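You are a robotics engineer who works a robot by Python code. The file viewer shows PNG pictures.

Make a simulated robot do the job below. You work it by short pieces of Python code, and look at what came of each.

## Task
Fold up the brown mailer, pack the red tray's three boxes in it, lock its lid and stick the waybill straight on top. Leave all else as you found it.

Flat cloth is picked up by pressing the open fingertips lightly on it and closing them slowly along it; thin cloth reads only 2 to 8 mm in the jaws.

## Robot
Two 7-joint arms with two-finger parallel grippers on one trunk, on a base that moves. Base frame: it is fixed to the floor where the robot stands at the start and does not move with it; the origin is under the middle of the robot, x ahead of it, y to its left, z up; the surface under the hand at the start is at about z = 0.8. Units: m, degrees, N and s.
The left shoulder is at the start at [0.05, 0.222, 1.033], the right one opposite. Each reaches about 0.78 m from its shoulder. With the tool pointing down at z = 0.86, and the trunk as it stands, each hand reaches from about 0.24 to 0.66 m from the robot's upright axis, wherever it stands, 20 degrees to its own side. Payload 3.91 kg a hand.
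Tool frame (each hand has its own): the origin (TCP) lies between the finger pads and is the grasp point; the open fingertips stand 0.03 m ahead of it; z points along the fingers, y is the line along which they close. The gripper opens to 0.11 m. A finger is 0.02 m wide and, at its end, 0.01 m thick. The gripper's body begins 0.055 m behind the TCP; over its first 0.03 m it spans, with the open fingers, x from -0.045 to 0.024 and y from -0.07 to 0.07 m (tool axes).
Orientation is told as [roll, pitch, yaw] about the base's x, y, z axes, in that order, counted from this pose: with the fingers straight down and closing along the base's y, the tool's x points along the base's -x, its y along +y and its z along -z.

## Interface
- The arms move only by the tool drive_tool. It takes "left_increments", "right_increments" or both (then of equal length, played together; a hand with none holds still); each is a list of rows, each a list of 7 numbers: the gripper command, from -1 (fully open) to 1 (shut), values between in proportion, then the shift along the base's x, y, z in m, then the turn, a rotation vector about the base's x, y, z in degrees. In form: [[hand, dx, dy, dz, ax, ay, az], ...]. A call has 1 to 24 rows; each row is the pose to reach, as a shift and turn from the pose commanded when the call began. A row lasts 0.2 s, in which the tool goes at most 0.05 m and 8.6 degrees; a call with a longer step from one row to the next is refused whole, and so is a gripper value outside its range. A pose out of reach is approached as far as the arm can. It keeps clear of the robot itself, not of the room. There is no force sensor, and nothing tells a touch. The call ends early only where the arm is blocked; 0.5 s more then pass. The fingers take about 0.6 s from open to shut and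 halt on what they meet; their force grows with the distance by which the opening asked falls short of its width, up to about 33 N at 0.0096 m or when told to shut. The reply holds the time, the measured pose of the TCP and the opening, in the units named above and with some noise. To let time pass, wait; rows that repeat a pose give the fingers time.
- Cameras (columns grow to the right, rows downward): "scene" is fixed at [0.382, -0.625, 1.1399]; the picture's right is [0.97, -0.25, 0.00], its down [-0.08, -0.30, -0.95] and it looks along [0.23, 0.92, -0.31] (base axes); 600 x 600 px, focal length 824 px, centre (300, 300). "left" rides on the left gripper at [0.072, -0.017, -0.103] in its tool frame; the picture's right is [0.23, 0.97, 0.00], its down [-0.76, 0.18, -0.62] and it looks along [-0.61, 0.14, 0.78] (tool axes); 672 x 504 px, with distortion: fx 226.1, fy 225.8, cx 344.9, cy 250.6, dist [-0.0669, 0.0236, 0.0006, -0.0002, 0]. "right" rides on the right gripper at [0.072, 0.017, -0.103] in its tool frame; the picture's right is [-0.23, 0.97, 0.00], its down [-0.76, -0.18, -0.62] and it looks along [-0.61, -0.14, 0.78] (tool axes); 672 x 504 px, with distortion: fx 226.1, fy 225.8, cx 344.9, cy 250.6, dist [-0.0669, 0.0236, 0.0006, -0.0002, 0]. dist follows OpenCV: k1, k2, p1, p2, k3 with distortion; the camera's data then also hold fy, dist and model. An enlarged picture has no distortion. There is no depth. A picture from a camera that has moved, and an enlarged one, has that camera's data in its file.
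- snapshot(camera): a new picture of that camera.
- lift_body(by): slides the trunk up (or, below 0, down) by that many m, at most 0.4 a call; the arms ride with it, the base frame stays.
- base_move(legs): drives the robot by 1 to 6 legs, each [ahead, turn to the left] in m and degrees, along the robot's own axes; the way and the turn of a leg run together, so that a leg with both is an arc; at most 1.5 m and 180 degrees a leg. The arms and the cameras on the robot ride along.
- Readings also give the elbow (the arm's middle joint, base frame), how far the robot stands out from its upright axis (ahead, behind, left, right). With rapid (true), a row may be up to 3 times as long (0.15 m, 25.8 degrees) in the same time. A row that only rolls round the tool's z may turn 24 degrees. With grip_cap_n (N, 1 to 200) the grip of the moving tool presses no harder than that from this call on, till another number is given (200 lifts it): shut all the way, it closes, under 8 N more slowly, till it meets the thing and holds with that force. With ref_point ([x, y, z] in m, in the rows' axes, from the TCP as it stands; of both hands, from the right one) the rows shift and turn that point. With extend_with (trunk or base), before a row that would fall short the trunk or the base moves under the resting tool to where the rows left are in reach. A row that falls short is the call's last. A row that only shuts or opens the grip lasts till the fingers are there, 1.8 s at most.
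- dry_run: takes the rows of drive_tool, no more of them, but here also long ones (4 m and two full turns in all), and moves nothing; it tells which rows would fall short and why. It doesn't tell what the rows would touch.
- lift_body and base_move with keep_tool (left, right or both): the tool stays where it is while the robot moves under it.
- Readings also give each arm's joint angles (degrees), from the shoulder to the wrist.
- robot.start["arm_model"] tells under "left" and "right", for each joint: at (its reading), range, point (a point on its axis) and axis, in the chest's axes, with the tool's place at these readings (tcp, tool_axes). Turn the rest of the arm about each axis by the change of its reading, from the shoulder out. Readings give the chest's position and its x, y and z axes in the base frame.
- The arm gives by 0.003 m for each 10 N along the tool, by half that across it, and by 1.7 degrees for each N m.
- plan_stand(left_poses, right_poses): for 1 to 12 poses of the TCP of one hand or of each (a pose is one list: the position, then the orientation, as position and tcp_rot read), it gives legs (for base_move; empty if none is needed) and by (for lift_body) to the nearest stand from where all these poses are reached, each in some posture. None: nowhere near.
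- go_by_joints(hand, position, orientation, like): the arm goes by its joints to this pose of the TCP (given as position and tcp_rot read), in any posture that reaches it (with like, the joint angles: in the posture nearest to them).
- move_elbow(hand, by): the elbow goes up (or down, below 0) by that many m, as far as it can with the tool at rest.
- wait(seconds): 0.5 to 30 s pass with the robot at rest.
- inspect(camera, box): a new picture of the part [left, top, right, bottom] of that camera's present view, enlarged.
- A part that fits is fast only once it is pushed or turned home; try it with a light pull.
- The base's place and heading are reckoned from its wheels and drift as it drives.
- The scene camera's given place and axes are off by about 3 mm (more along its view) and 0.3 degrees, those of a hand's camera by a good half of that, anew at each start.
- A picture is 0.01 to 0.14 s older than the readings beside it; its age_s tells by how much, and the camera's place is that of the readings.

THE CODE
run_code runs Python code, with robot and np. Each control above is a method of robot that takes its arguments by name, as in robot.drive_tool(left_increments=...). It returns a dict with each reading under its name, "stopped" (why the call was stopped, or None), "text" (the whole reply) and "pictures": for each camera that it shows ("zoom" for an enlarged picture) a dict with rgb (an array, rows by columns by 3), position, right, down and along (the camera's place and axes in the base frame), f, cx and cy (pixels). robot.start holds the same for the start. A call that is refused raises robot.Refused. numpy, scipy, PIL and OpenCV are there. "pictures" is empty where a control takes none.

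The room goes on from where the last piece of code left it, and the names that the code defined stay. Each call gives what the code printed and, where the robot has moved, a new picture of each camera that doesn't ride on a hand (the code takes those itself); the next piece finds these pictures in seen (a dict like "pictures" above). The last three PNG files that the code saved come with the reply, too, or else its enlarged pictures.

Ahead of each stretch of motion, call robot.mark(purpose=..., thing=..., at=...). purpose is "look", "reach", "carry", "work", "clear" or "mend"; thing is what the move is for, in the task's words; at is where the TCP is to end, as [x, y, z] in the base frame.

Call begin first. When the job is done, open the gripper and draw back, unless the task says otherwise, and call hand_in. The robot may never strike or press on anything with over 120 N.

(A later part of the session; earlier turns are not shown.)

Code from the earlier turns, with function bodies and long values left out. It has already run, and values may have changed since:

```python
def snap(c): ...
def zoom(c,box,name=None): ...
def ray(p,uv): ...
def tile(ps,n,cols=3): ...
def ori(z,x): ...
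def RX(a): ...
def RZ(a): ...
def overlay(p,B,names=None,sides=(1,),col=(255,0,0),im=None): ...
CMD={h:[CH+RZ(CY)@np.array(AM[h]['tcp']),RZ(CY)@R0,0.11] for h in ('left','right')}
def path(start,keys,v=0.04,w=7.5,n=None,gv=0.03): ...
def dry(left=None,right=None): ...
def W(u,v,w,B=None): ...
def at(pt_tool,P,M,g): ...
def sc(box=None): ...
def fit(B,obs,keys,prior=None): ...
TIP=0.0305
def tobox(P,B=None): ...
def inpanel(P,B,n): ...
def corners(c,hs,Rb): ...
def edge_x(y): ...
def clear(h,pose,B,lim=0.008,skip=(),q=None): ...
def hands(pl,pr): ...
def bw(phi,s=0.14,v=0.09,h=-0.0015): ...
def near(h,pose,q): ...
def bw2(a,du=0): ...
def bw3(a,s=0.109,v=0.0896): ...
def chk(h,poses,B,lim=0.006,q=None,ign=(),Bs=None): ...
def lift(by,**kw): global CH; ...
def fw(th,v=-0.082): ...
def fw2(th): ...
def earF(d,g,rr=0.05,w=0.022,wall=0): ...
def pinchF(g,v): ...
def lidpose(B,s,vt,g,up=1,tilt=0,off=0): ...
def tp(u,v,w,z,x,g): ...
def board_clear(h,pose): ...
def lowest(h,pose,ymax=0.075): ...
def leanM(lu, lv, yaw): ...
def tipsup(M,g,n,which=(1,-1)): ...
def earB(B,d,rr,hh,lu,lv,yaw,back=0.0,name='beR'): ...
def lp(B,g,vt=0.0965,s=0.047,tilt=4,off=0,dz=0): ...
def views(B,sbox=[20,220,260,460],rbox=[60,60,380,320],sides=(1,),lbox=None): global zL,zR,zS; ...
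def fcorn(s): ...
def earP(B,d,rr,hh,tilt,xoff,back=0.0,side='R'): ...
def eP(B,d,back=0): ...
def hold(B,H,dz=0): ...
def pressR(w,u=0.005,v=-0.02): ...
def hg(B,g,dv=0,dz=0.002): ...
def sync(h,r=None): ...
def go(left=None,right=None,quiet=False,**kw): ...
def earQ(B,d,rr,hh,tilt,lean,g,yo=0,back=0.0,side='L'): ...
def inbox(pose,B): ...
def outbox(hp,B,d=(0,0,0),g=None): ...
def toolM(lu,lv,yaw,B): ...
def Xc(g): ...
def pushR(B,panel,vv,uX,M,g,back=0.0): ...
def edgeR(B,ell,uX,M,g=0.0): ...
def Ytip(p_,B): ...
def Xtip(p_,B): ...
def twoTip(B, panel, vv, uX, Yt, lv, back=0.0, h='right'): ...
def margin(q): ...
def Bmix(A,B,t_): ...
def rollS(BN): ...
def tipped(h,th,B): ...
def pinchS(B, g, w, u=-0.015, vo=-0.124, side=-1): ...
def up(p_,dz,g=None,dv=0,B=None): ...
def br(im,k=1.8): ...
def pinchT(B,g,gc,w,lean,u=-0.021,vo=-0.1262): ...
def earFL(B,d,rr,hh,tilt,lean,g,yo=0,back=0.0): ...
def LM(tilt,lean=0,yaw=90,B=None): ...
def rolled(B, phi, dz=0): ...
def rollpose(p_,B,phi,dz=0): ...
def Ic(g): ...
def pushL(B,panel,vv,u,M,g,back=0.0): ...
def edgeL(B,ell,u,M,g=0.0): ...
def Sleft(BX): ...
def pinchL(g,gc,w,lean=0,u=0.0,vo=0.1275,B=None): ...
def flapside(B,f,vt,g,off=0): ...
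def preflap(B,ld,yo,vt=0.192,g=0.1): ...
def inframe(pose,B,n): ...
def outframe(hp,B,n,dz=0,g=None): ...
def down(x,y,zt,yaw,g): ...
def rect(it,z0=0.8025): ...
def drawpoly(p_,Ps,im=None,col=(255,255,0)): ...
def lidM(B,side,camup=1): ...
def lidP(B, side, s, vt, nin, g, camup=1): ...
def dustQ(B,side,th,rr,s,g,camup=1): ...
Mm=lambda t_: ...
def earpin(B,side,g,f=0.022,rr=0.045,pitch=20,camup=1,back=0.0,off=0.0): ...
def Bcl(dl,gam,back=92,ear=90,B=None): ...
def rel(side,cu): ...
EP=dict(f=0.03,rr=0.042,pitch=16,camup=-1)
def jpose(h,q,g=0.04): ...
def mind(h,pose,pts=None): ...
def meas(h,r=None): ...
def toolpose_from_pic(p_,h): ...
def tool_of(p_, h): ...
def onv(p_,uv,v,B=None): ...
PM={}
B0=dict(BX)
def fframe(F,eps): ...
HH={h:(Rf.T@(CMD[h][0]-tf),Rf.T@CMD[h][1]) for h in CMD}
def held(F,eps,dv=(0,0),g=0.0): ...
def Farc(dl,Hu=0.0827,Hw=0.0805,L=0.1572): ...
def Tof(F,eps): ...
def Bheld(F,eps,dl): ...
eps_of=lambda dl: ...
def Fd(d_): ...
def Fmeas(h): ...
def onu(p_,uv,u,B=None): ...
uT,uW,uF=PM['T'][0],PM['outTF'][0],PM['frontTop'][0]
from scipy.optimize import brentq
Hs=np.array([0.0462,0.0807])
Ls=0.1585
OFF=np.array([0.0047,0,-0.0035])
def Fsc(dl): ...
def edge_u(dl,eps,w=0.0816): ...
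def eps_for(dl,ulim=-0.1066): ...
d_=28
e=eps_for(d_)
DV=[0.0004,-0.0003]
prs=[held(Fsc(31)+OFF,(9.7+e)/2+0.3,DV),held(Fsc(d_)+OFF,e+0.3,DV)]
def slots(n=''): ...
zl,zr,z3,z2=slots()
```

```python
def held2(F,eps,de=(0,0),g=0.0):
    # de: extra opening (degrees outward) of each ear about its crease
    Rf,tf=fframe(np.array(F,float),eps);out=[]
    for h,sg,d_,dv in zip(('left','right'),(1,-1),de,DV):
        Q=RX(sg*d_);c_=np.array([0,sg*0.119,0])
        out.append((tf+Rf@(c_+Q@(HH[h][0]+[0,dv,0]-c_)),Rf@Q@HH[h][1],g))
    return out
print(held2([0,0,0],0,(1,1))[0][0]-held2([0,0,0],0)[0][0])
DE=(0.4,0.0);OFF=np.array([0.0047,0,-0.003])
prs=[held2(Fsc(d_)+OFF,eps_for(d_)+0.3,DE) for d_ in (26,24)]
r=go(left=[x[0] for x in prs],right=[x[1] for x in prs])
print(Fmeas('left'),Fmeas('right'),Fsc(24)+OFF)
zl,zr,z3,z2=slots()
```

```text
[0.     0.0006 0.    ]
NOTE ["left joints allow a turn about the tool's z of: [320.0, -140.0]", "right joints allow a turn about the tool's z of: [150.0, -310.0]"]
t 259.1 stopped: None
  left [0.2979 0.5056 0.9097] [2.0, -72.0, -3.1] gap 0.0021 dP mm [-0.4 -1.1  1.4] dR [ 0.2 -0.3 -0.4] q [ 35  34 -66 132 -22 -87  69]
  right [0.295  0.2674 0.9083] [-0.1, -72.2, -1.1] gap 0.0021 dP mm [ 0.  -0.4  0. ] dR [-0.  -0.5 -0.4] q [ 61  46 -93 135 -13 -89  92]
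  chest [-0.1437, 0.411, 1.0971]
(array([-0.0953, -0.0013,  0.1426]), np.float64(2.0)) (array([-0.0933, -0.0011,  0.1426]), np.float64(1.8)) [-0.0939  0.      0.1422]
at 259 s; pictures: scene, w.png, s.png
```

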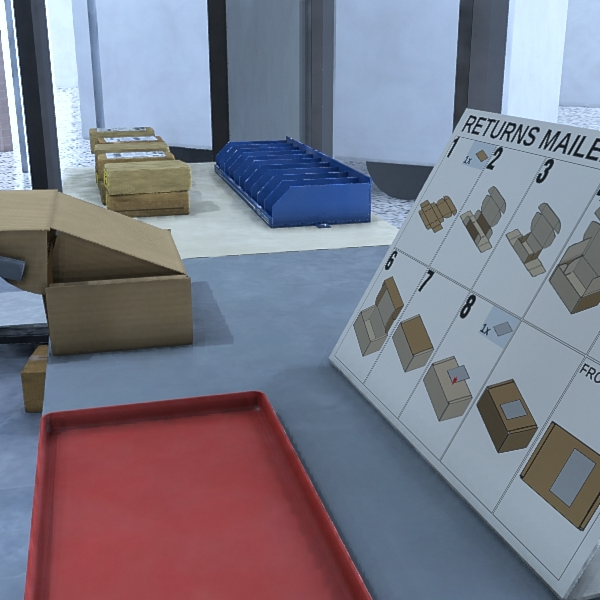

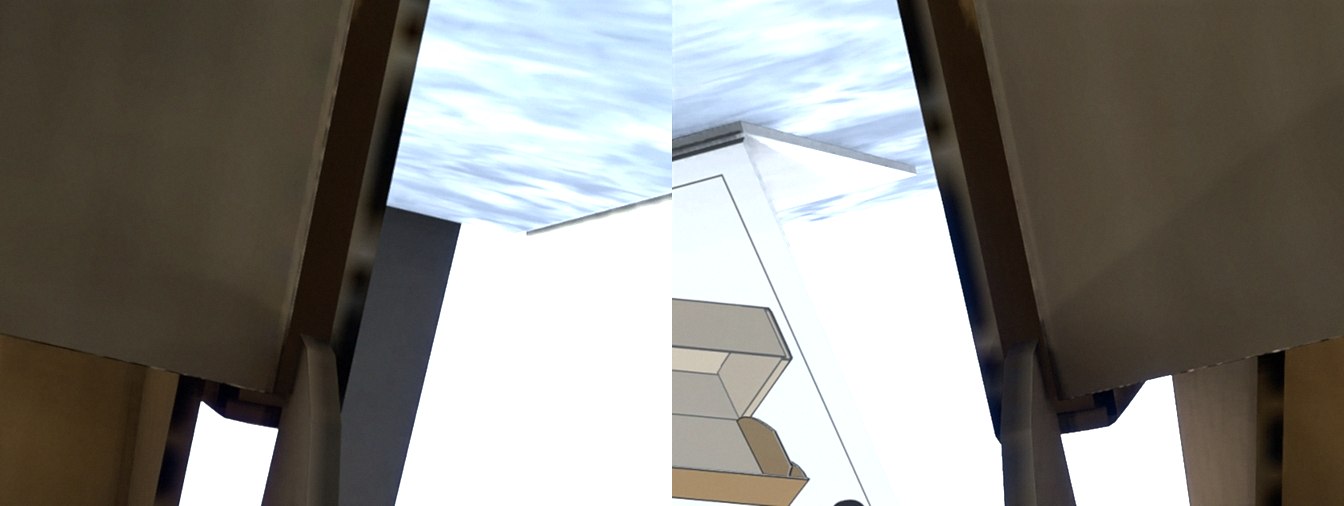

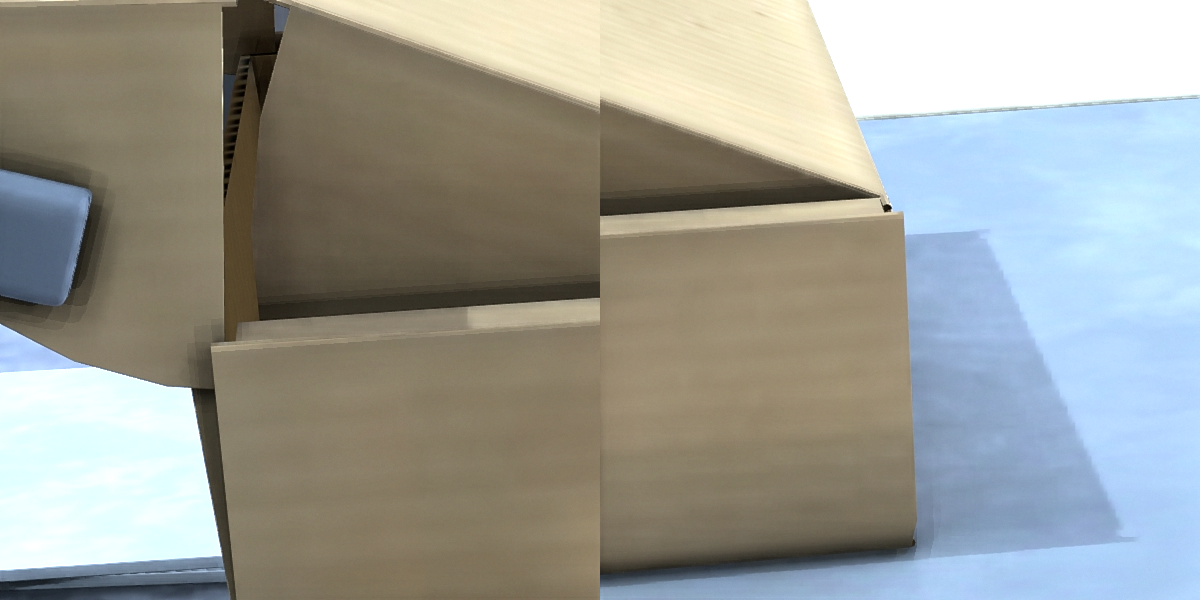

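```python
ds=(21,17.5,14.5,12,10,8.3)
es=[eps_for(d_,-0.1061)+0.3 for d_ in ds];print(np.round(es,1))
OFF=np.array([0.0047,0,-0.0025])
prs=[held2(Fsc(d_)+OFF,e_,(0.2,0)) for d_,e_ in zip(ds,es)]
b_=dict(Bcl(ds[-1],ds[-1]-es[-1],92,90,B0),x=B0['x']-0.029+0.0047)
print([c_ for c_ in clear('right',prs[-1][1],b_,0.008) if not c_[1].startswith('lock')],[c_ for c_ in clear('left',prs[-1][0],b_,0.008) if not c_[1].startswith('lock')])
robot.mark(purpose='work',thing='mailer lid',at=[float(x) for x in prs[-1][0][0]])
r=go(left=[x[0] for x in prs],right=[x[1] for x in prs])
print(Fmeas('left'),Fmeas('right'),Fsc(ds[-1])+OFF)
l=snap('left'); r_=snap('right');z=sc([0,200,210,370])
zl=zoom('left',[290,110,430,230]);zr=zoom('right',[265,110,405,230])
tile([br(l,1.6),br(r_,1.6),br(zl,2),br(zr,2)],'w.png',2)
tile([br(z,1.4)],'s.png',1)
```

```text
[ -0.9  -4.5  -8.4 -12.4 -16.7 -21.6]
[] []
NOTE ["left joints allow a turn about the tool's z of: [310.0, -80.0]", "right joints allow a turn about the tool's z of: [70.0, -310.0]"]
t 260.6 stopped: None
  left [0.3066 0.5055 0.8459] [175.5, -84.0, -176.7] gap 0.0021 dP mm [ 1.7 -1.   0.4] dR [ 0.3 -0.4 -0.5] q [ 26  34 -77 111 -64 -74  97]
  right [0.3013 0.2678 0.8474] [-177.7, -84.1, 176.5] gap 0.0021 dP mm [-0.3  0.1  1.9] dR [-0.2 -0.3 -0.4] q [  49   40 -104  114  -54  -89  110]
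  chest [-0.1436, 0.4111, 1.0973]
(array([-0.1054, -0.0012,  0.1008]), np.float64(-22.0)) (array([-0.1057, -0.0003,  0.1027]), np.float64(-21.9)) [-0.1059  0.      0.1011]
at 261 s; pictures: scene, w.png, s.png
```

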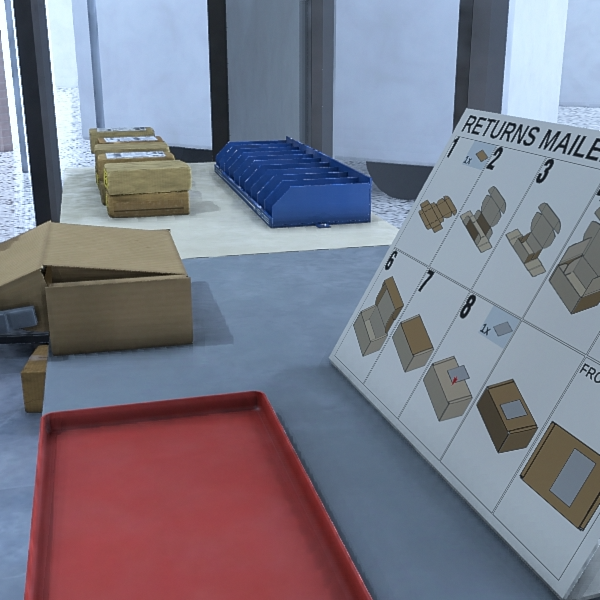

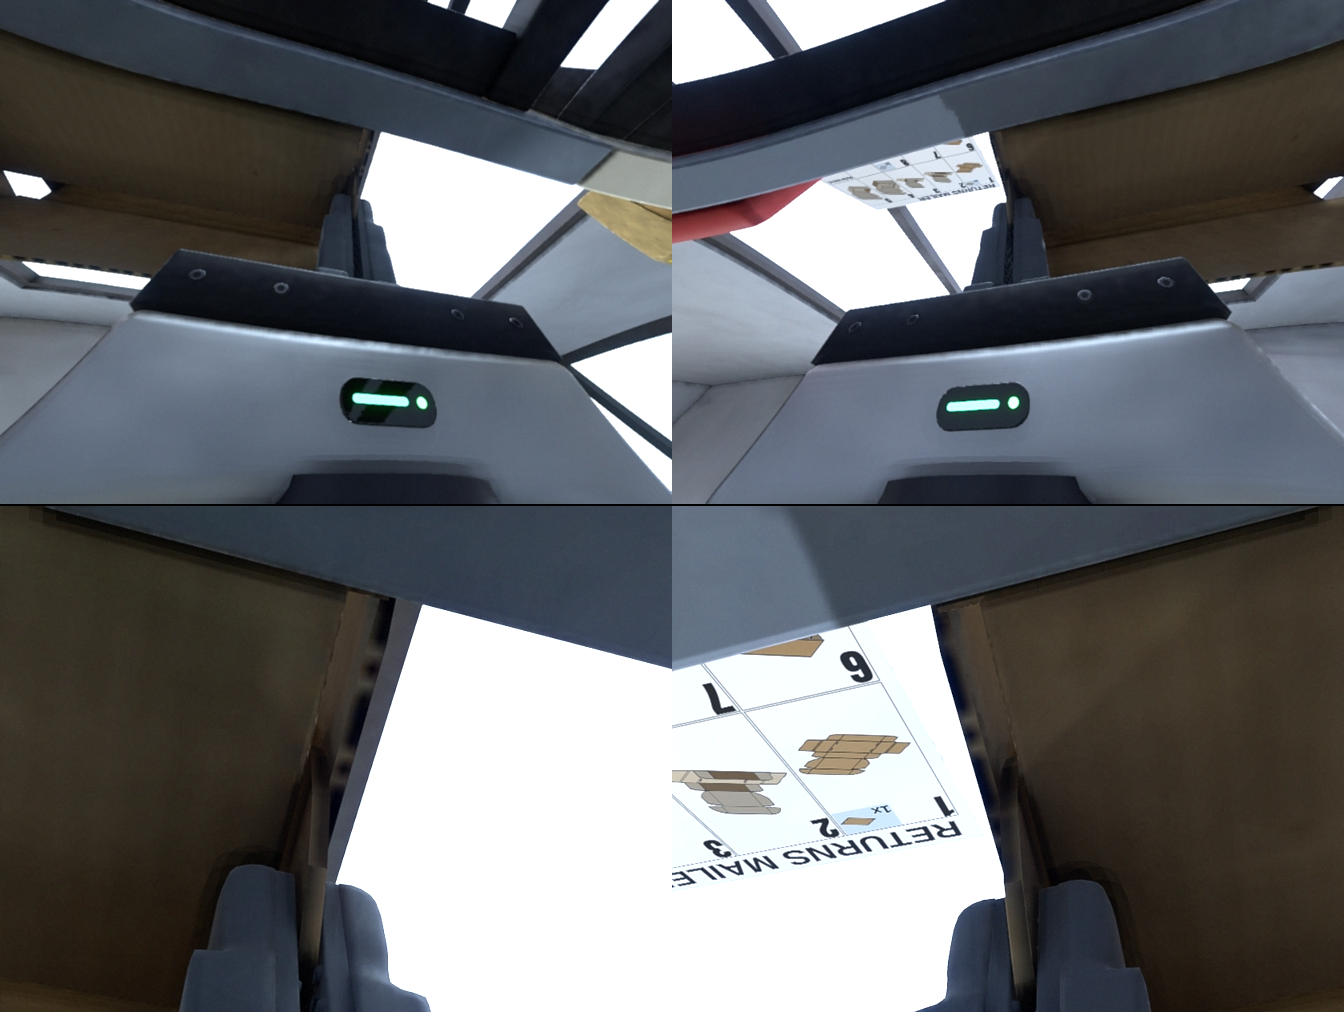

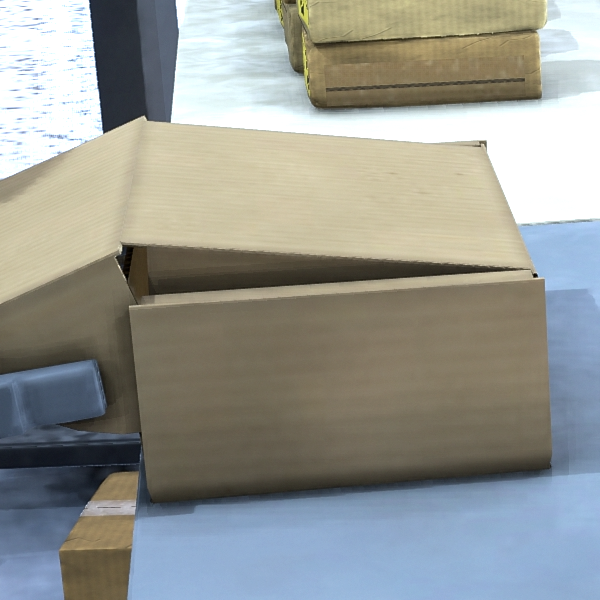

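```python
BX=dict(Bcl(8.3,30.2,92,90,B0),x=B0['x']-0.029+0.0040,y=B0['y']+0.0004-0.0008,front=85)
print('model tips',inframe(meas('right'),BX,'lockR')[0].round(4),inframe(earpin(BX,'R',0,**EP),BX,'lockR')[0].round(4))
def pitchM(pd,yaw=0,B=None):   # tool along +u pitched pd down, camera underneath
    p_=np.radians(pd);return RZ((B or BX)['yaw']+yaw)@ori([np.cos(p_),0,-np.sin(p_)],[-np.sin(p_),0,-np.cos(p_)])
P,M,g=CMD['right'];zt=M[:,2];vv=RZ(BX['yaw'])[:,1]
o0=(P,M,0.016)
o1=(P-0.043*zt,M,0.016)
o2=(P-0.046*zt-0.028*vv+[0,0,0.004],pitchM(0),0.016)
o3=at([0,0,TIP],W(-0.135,-0.155,0.10),pitchM(22),0.016)
o4=at([0,0,TIP],W(-0.095,-0.10,0.135),pitchM(42),0.016)
o5=at([0,0,TIP],W(-0.045,-0.035,0.122),pitchM(55),0.016)
tr=[o0]+path(o0,[o1,o2,o3,o4,o5],v=0.025,w=8)
print(len(tr));q=chk('right',tr,BX,lim=0.008)
print([hands(CMD['left'],p_)[0] for p_ in tr])
dry(right=tr)
```

```text
model tips [ 0.376  -0.1552  0.0005] [ 0.3746 -0.1526 -0.    ]
14
right 0 [  51.   40. -106.  114.  -53.  -89.  111.] [('f+tip', 'lockR', 7), ('f+mid', 'lockR', 7), ('f-tip', 'lockR', 6), ('f-mid', 'lockR', 6)]
right 1 [  49.   41. -107.  117.  -56.  -92.  110.] [('f+tip', 'lockR', 7), ('f+mid', 'lockR', 8), ('f-tip', 'lockR', 6), ('f-mid', 'lockR', 7)]
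right 2 [  47.   43. -108.  120.  -58.  -94.  109.] [('f+tip', 'lockR', 2)]
right 13 [ 87.  26. -86. 105.  54. -87.  79.] []
[np.float64(0.115), np.float64(0.115), np.float64(0.119), np.float64(0.143), np.float64(0.146), np.float64(0.15), np.float64(0.158), np.float64(0.15), np.float64(0.146), np.float64(0.145), np.float64(0.141), np.float64(0.134), np.float64(0.131), np.float64(0.125)]
dry 14 every row is in reach
at 261 s; pictures: scene
```

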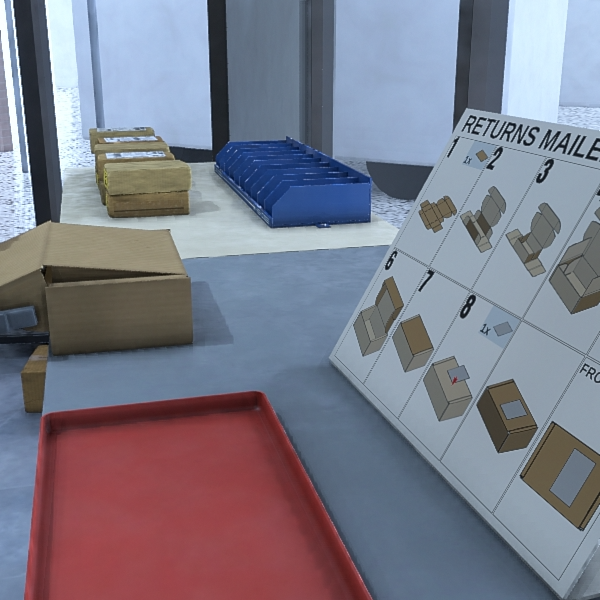

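```python
o1=(P-0.052*zt,M,0.016)
o2=(P-0.054*zt-0.028*vv+[0,0,0.006],pitchM(1),0.016)
o3=at([0,0,TIP],W(-0.14,-0.15,0.10),pitchM(22),0.016)
tr=[o0]+path(o0,[o1],v=0.027)+path(o1,[o2,o3,o4,o5],v=0.025,w=8)
q=chk('right',tr,BX,lim=0.006)
robot.mark(purpose='reach',thing='mailer lid',at=[float(x) for x in o5[0]])
r=go(right=tr)
l=snap('left'); r_=snap('right');z=sc([0,170,210,370])
tile([br(l,1.6),overlay(r_,BX,names=['lid','flap','topR','topL'],sides=(-1,),im=br(r_,1.2))],'w.png',2)
tile([overlay(z,BX,names=['lid','flap','outR'],sides=(-1,),im=br(z,1.4)),br(z,1.4)],'s.png',2)
```

```text
6 no IK
right 13 [ 83.  25. -81. 105.  51. -90.  77.] []
NOTE ['right hand out of reach, approached as far as the arm can: row 7 (row 7: joint 4 at its end (1 is at the shoulder); short by 0.003 m and 1.0 degrees)', "right joints allow a turn about the tool's z of: [160.0, -300.0]"]
t 263.2 stopped: None
  left [0.3055 0.506  0.8458] [176.8, -84.1, -177.9] gap 0.0021 dP mm [ 0.6 -0.5  0.3] dR [ 0.1 -0.3 -0.4] q [ 26  34 -77 111 -64 -74  97]
  right [0.2563 0.2366 0.9075] [-0.2, -68.6, -0.7] gap 0.0161 dP mm [-106.9 -113.9  -39. ] dR [ -0.6 -33.6  -0.1] q [ 59  55 -94 144 -12 -89  93]
  chest [-0.1438, 0.411, 1.0975]
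!!! SHORT: resync needed
at 263 s; pictures: scene, w.png, s.png
```

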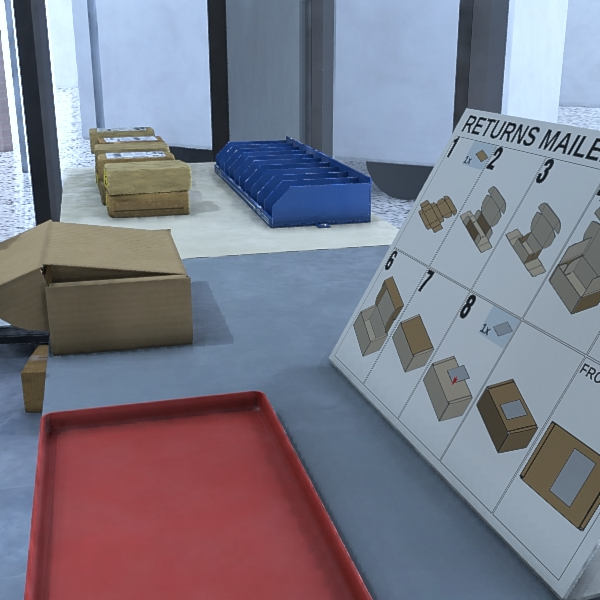

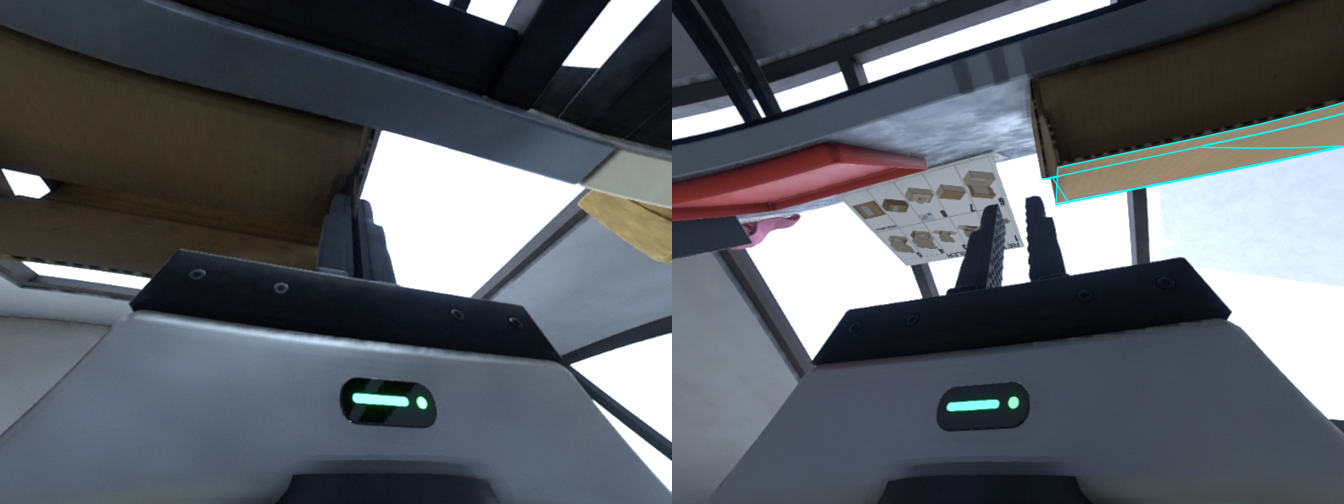

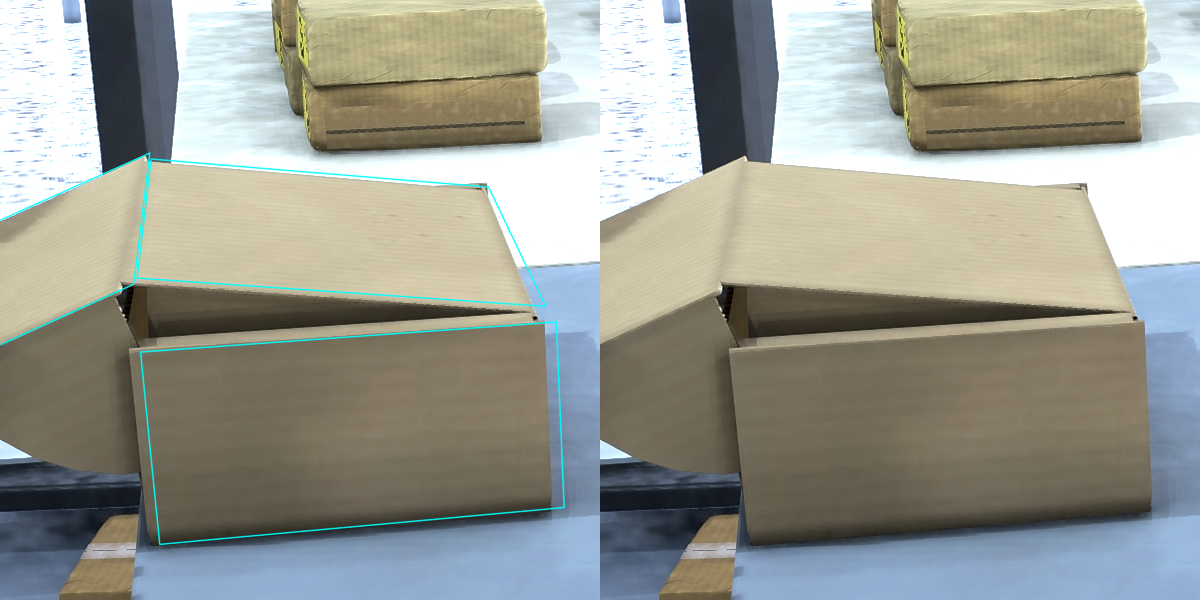

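```python
sync('right');CMD['right'][2]=0.016
o4=at([0,0,TIP],W(-0.095,-0.115,0.13),pitchM(38),0.016)
o5=at([0,0,TIP],W(-0.05,-0.05,0.124),pitchM(53),0.016)
o6=at([0,0,TIP],W(-0.042,-0.04,0.1055),pitchM(55),0.016)
tr=path('right',[o4,o5,o6],v=0.025,w=8)
q=chk('right',tr,BX,lim=0.006)
r=go(right=tr)
z=sc([0,150,210,370]);r_=snap('right')
tile([br(z,1.4),r_],'s.png',2)
```

```text
right 7 [ 81.  26. -82. 105.  49. -88.  77.] [('f+tip', 'lid', 0), ('f-tip', 'lid', 0)]
NOTE ["right joints allow a turn about the tool's z of: [160.0, -270.0]"]
t 265.7 stopped: None
  left [0.3054 0.5059 0.8462] [177.0, -84.2, -178.1] gap 0.0021 dP mm [ 0.5 -0.6  0.7] dR [ 0.1 -0.2 -0.4] q [ 26  34 -77 111 -64 -74  97]
  right [0.3682 0.3467 0.9303] [0.2, -35.1, -1.2] gap 0.0161 dP mm [2.1 1.3 0.3] dR [ 0.2 -0.1 -0.3] q [ 77  25 -77 105  46 -91  74]
  chest [-0.1453, 0.4115, 1.1002]
at 266 s; pictures: scene, s.png
```

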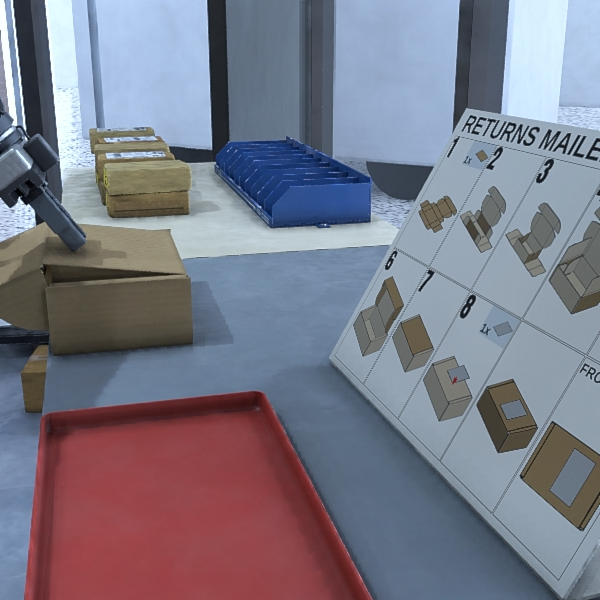

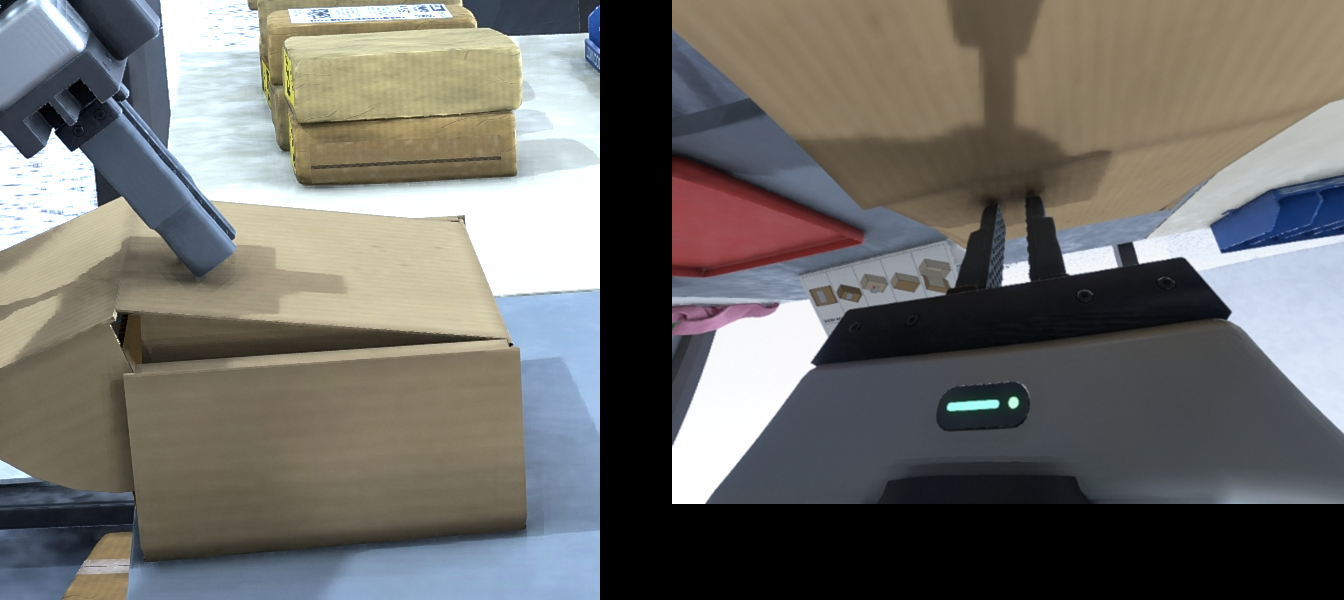

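```python
P,M,g=CMD['left'];zt=M[:,2]
o0=(P,M,0.016);o1=(P-0.056*zt+[0,0,-0.002],M,0.016)
robot.mark(purpose='clear',thing='mailer left lock ear',at=[float(x) for x in o1[0]])
r=go(left=[o0]+path(o0,[o1],v=0.022))
z=sc([0,170,210,370]);l=snap('left');r_=snap('right')
tile([br(z,1.4)],'s.png',1);tile([br(l,1.6),r_],'w.png',2)
```

```text
NOTE ["left joints allow a turn about the tool's z of: [290.0, -80.0]"]
t 267.2 stopped: None
  left [0.2483 0.5076 0.8393] [176.1, -84.3, -177.0] gap 0.0161 dP mm [-0.9  0.4  1.2] dR [ 0.2 -0.1 -0.2] q [ 21  36 -81 117 -71 -80  96]
  right [0.3683 0.3466 0.9304] [0.2, -35.1, -1.2] gap 0.0161 dP mm [2.2 1.2 0.4] dR [ 0.2 -0.1 -0.3] q [ 77  25 -77 105  46 -91  74]
  chest [-0.1448, 0.4114, 1.0993]
at 267 s; pictures: scene, s.png, w.png
```

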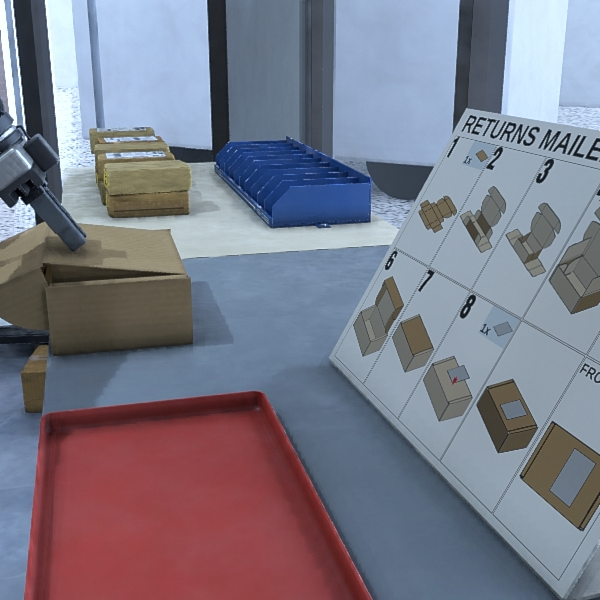

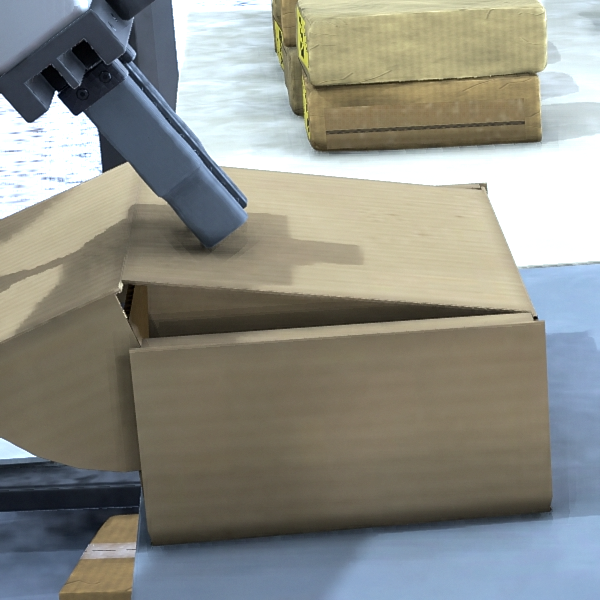

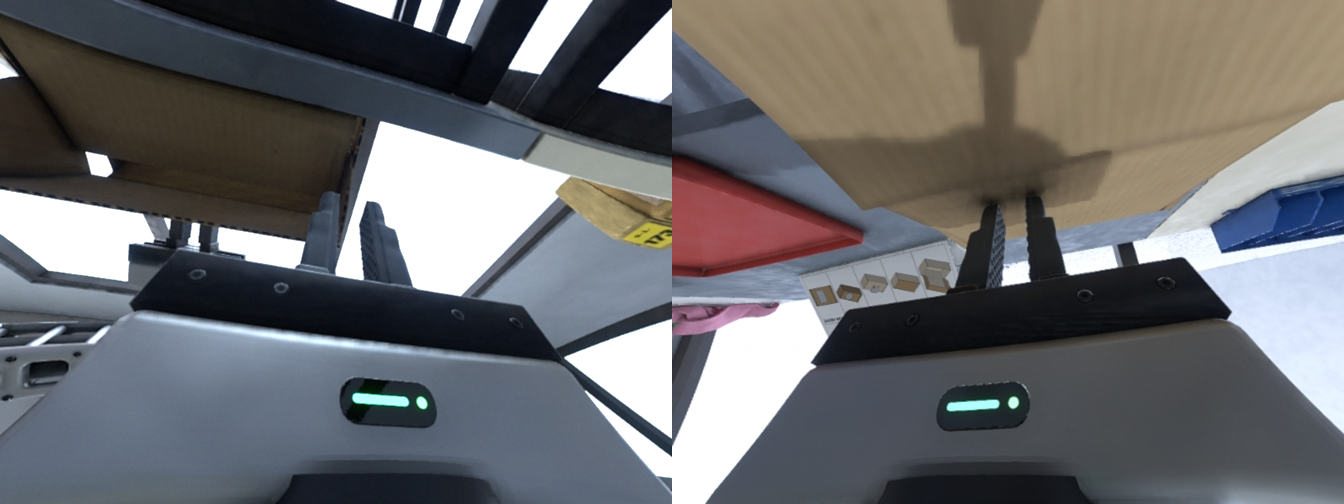

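```python
print(tobox(CMD['left'][0]+CMD['left'][1]@[0,0,TIP]).round(4))
Fb=np.array([-0.083,0.084]);VL=0.07
def pushL(eps,rad=0.062,F=Fb,extra=0.0,pd=-2,v=VL):
    e=np.radians(eps);c_=F+rad*np.array([-np.cos(e),np.sin(e)])+(0.0015-extra)*np.array([np.sin(e),np.cos(e)])
    return at([0.0105,0,TIP],W(c_[0],v,c_[1]),pitchM(pd),0.016)
def pressR(w,u=-0.043): return at([0.0105,0,TIP],W(u,-0.04,w),pitchM(55),0.016)
print(tobox(CMD['right'][0]+CMD['right'][1]@[0.0105,0,TIP]).round(4))
a1=at([0,0,TIP],W(-0.172,0.105,0.047),pitchM(-6),0.016)
a2=at([0,0,TIP],W(-0.172,0.085,0.07),pitchM(-6),0.016)
a3=at([0,0,TIP],W(-0.158,0.072,0.083),pitchM(-4),0.016)
a4=pushL(-20)
tl=[a1,a2,a3,a4]
R0_=tuple(CMD['right'])
tr=[R0_,pressR(0.095,-0.0505),pressR(0.089,-0.051),pressR(0.0855,-0.051)]
Bs=[dict(BX,lid=180-d_-92,flap=30) for d_ in (8.3,7,4,2)]
q=chk('left',tl,BX,Bs=Bs,lim=0.01)
tl2=[pushL(e_) for e_ in (-33,-46,-59,-70,-78)]
q=chk('left',tl2,BX,Bs=[dict(BX,lid=86.5,flap=1.5-e_) for e_ in (-33,-46,-59,-70,-78)],q=q,lim=0.008)
print([hands(a_,tr[-1]) for a_ in tl+tl2])
dry(left=tl+tl2,right=tr)
```

```text
[-0.1483  0.1202  0.0415]
[-0.0506 -0.04    0.0995]
left 3 [ 27.  27. -82. 120. -61. -85.  84.] [('f+tip', 'flap', 7), ('f-tip', 'flap', 7)]
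left 0 [ 26.  26. -82. 117. -62. -83.  86.] [('f+tip', 'flap', 0), ('f-tip', 'flap', 0)]
left 1 [ 26.  26. -81. 114. -62. -82.  88.] [('f+tip', 'flap', 0), ('f-tip', 'flap', 0)]
left 2 [ 26.  26. -80. 111. -62. -80.  90.] [('f+tip', 'flap', 0), ('f-tip', 'flap', 0)]
left 3 [ 26.  25. -79. 109. -62. -78.  91.] [('f+tip', 'flap', 1), ('f-tip', 'flap', 1)]
left 4 [ 27.  25. -79. 107. -61. -77.  92.] [('f+tip', 'flap', 1), ('f-tip', 'flap', 1)]
[(np.float64(0.114), 'right', 'cam', 'body'), (np.float64(0.089), 'left', 'body', 'cam'), (np.float64(0.065), 'left', 'body', 'cam'), (np.float64(0.062), 'left', 'body', 'cam'), (np.float64(0.073), 'left', 'body', 'cam'), (np.float64(0.081), 'left', 'body', 'cam'), (np.float64(0.087), 'right', 'cam', 'body'), (np.float64(0.089), 'left', 'body', 'cam'), (np.float64(0.09), 'left', 'aux', 'cam')]
dry 9 every row is in reach
at 267 s; pictures: scene
```

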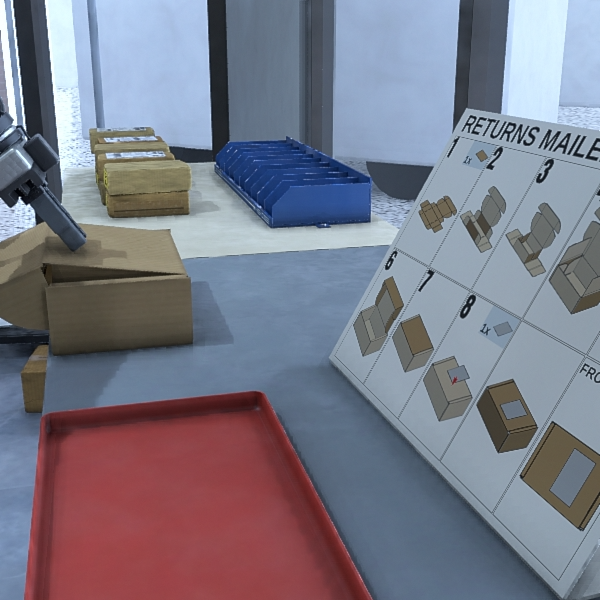

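```python
robot.mark(purpose='work',thing='mailer lid',at=[float(x) for x in tr[-1][0]])
r=go(left=tl,right=tr)
z=sc([0,190,200,370]);l=snap('left');r_=snap('right')
tile([br(z,1.4)],'s.png',1);tile([br(l,1.6),r_],'w.png',2)
```

```text
NOTE ["left joints allow a turn about the tool's z of: [280.0, -100.0]", "right joints allow a turn about the tool's z of: [160.0, -270.0]"]
t 268.5 stopped: None
  left [0.2558 0.4572 0.8728] [175.6, -87.9, -176.4] gap 0.0161 dP mm [ 1.3  0.2 -0.3] dR [ 0.2 -0.1  0. ] q [ 23  26 -78 119 -63 -82  82]
  right [0.3669 0.3475 0.9185] [0.1, -35.1, -1.2] gap 0.0161 dP mm [1.2 2.1 2.5] dR [ 0.1 -0.1 -0.3] q [ 76  25 -78 105  45 -90  75]
  chest [-0.1451, 0.4115, 1.0996]
at 269 s; pictures: scene, s.png, w.png
```

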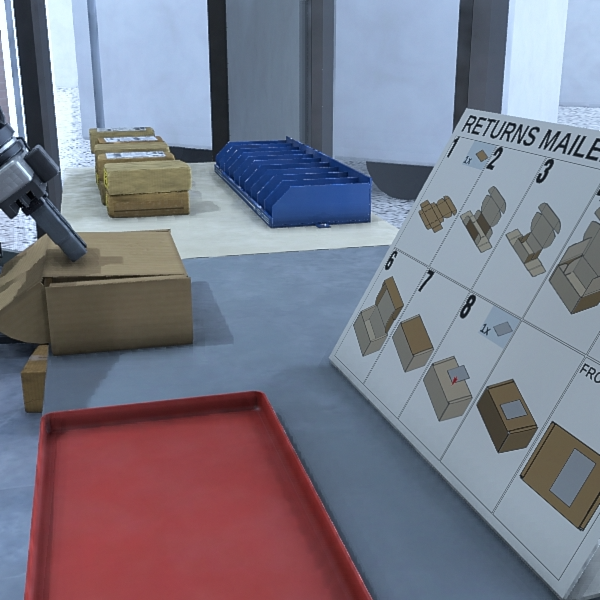

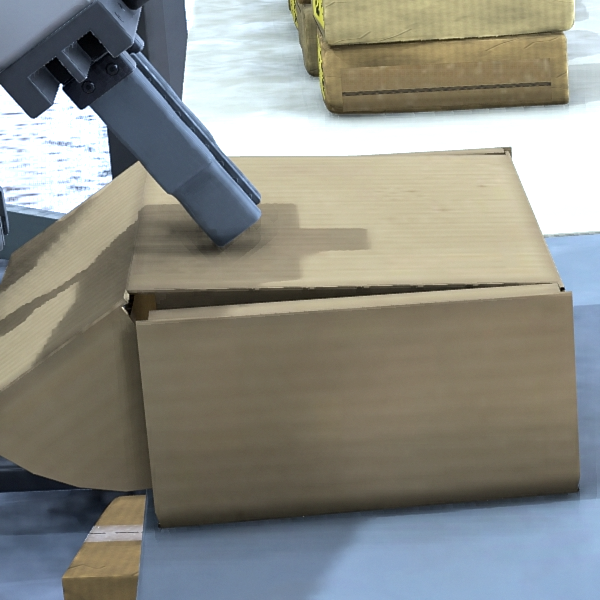

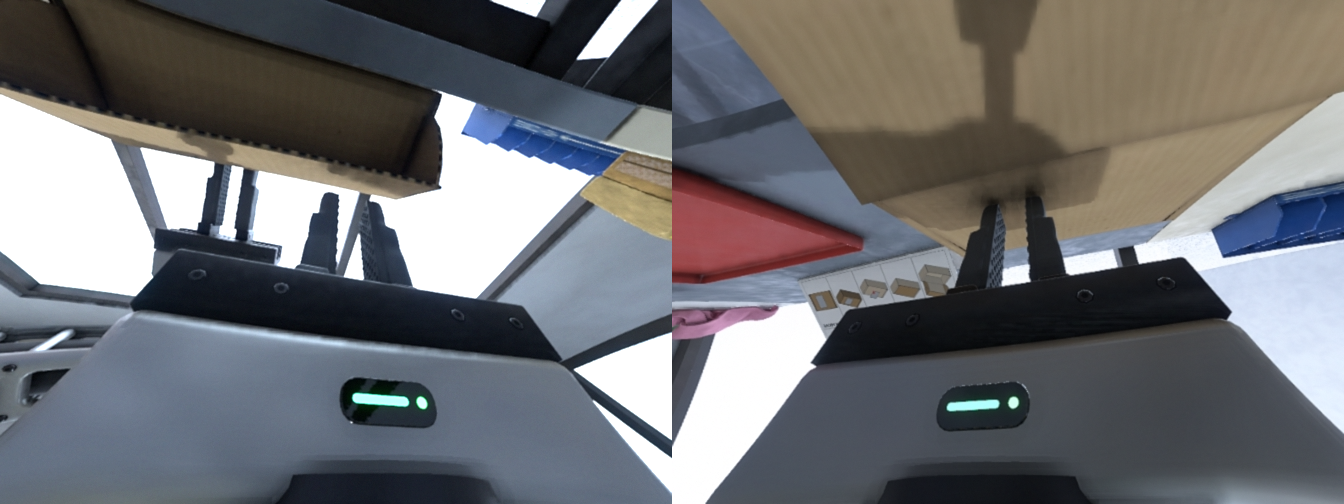

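```python
tl=[pushL(e_) for e_ in (-32,-42,-52,-62,-72)]
tr=[pressR(w_,-0.051) for w_ in (0.085,0.0845,0.084,0.083,0.082)]
robot.mark(purpose='work',thing='mailer front flap',at=[float(x) for x in tl[-1][0]])
r=go(left=tl,right=tr)
z=sc([0,190,200,370]);l=snap('left');r_=snap('right');z3=sc([10,250,110,360])
tile([br(z,1.4),br(z3,1.6)],'s.png',2);tile([br(l,1.6),r_],'w.png',2)
```

```text
NOTE ["left joints allow a turn about the tool's z of: [310.0, -90.0]", "right joints allow a turn about the tool's z of: [160.0, -270.0]"]
t 269.8 stopped: None
  left [0.2915 0.4552 0.8369] [178.0, -87.7, -178.8] gap 0.0161 dP mm [-1.2 -1.3  2.5] dR [ 0.1 -0.3  0. ] q [ 25  25 -78 108 -63 -77  91]
  right [0.3659 0.3465 0.9147] [0.2, -35.1, -1.2] gap 0.0161 dP mm [0.2 1.1 2.2] dR [ 0.2 -0.1 -0.3] q [ 75  25 -78 105  44 -90  75]
  chest [-0.1449, 0.4114, 1.0992]
at 270 s; pictures: scene, s.png, w.png
```

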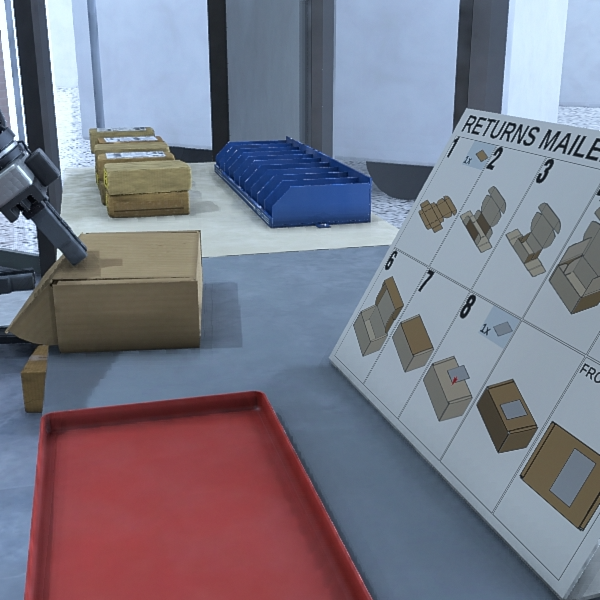

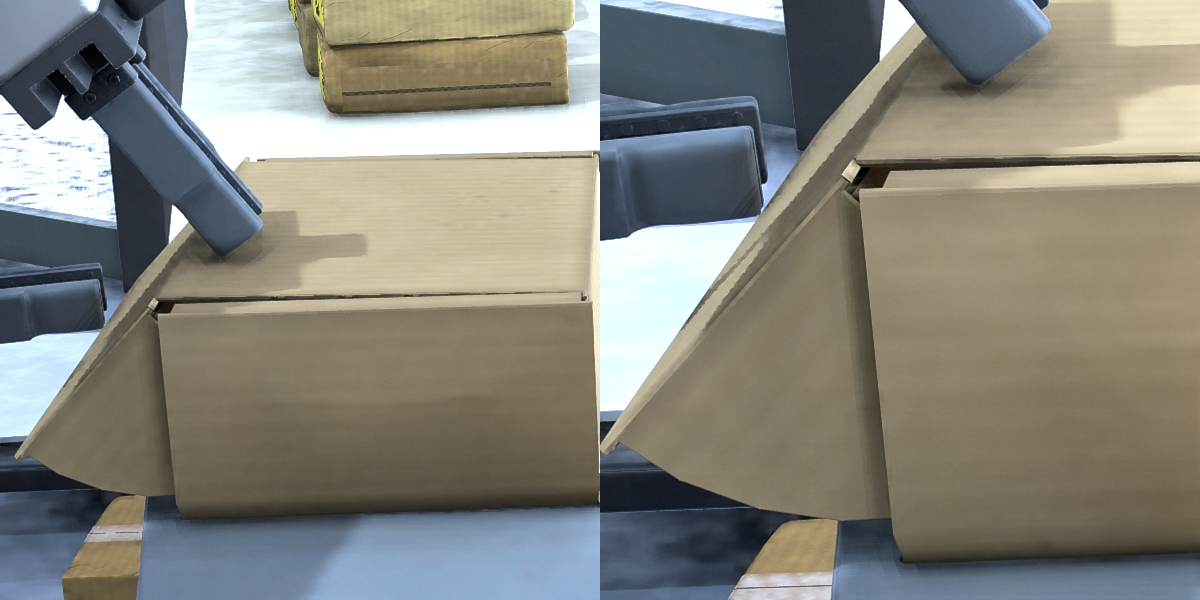

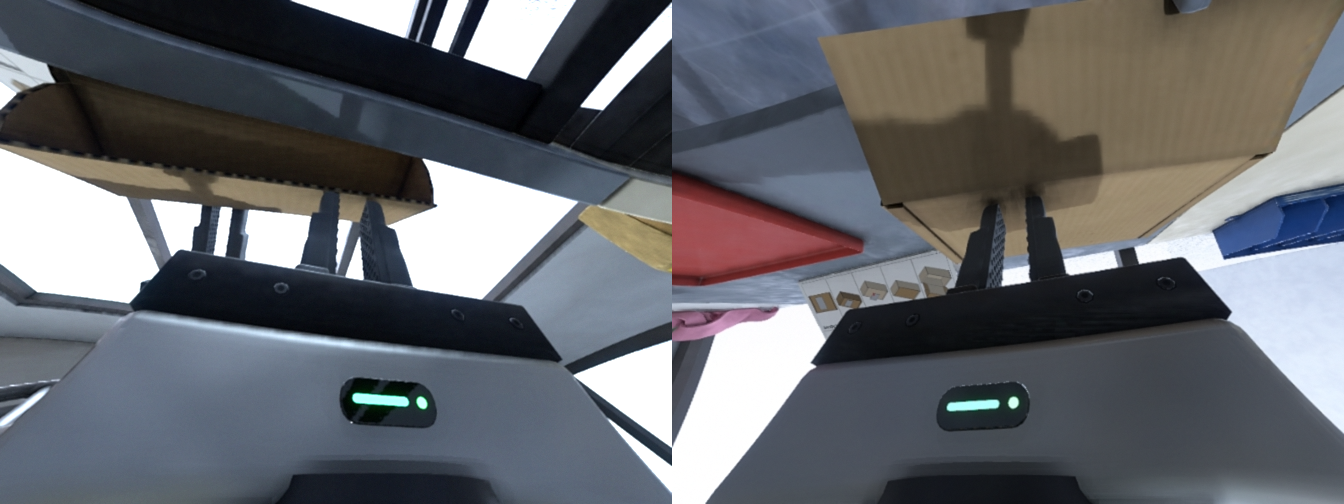

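```python
z=sc([0,200,220,370]);zr=zoom('right',[130,0,672,300]);zl=zoom('left',[0,60,460,260])
b_=dict(BX,lid=87.5,flap=50,x=BX['x']+0.016,yaw=-6.5)
tile([overlay(z,b_,names=['lid','flap','outR'],sides=(-1,),im=br(z,1.4)),br(z,1.4)],'s.png',2)
tile([overlay(zr,b_,names=['lid','flap'],sides=(-1,),im=br(zr,1.2)),overlay(zl,b_,names=['lid','flap'],sides=(-1,),im=br(zl,1.4))],'w.png',2)
```

```text
at 270 s; pictures: s.png, w.png
```

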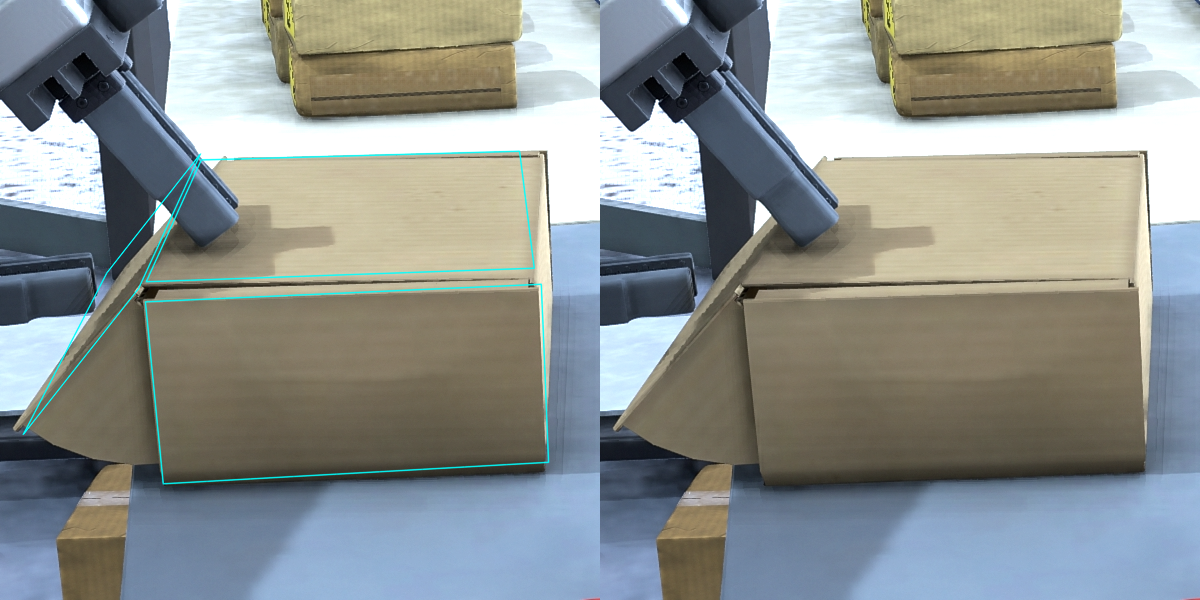

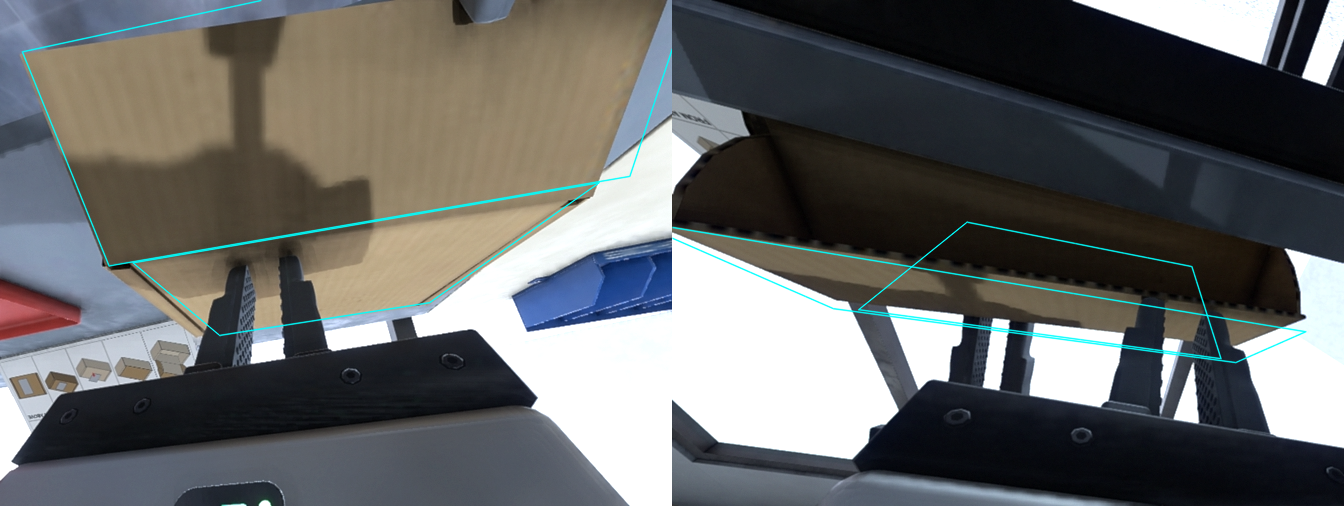

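```python
obsS=[(z,(143,299),'outR',(-0.0795,-0.2025,-0.0015)),(z,(538,288),'outR',(0.0795,-0.2025,-0.0015)),(z,(164,487),'base',(-0.0795,-0.1225,-0.001)),(z,(545,472),'base',(0.0795,-0.1225,-0.001)),(z,(546,152),'outL',(0.0795,0.2025,-0.0015)),(z,(15,427),'flap',(0.393,-0.119,-0.0015)),(z,(225,157),'flap',(0.3153,0.119,-0.0015))]
obsH=[(zr,(24,52),'flap',(0.393,-0.119,-0.0015)),(zr,(109,266),'flap',(0.3153,-0.119,-0.0015)),(zr,(593,196),'flap',(0.3153,0.119,-0.0015)),(zl,(633,317),'flap',(0.393,0.119,-0.0015))]
bS=fit(b_,obsS,['x','y','yaw','flap'])
bH=fit(bS,obsH,['x','y','yaw','flap'])
for h in CMD: P,M,g=meas(h);print(h,tobox(P+M@[0.0105,0,TIP],bH).round(4),inpanel(P+M@[0.0105,0,TIP],bH,'flap').round(4))
```

```text
{'x': np.float64(0.4473), 'y': np.float64(0.3777), 'yaw': np.float64(-9.6335), 'flap': np.float64(47.2133)} res mm [[-0.3, 0.5], [0.5, 0.3], [-1.2, -0.5], [0.8, -0.1], [1.1, -1.0], [-0.1, 0.1], [-0.8, -0.8]]
{'x': np.float64(0.4489), 'y': np.float64(0.3782), 'yaw': np.float64(-9.6158), 'flap': np.float64(48.6098)} res mm [[1.1, -0.0], [-1.1, -1.0], [0.2, 0.3], [-4.5, 1.6]]
left [-0.1375  0.0544  0.0281] [ 0.393   0.0544 -0.0048]
right [-0.0677 -0.0437  0.0842] [ 0.3047 -0.0437  0.0098]
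at 270 s; pictures: none, as the robot has not moved
```

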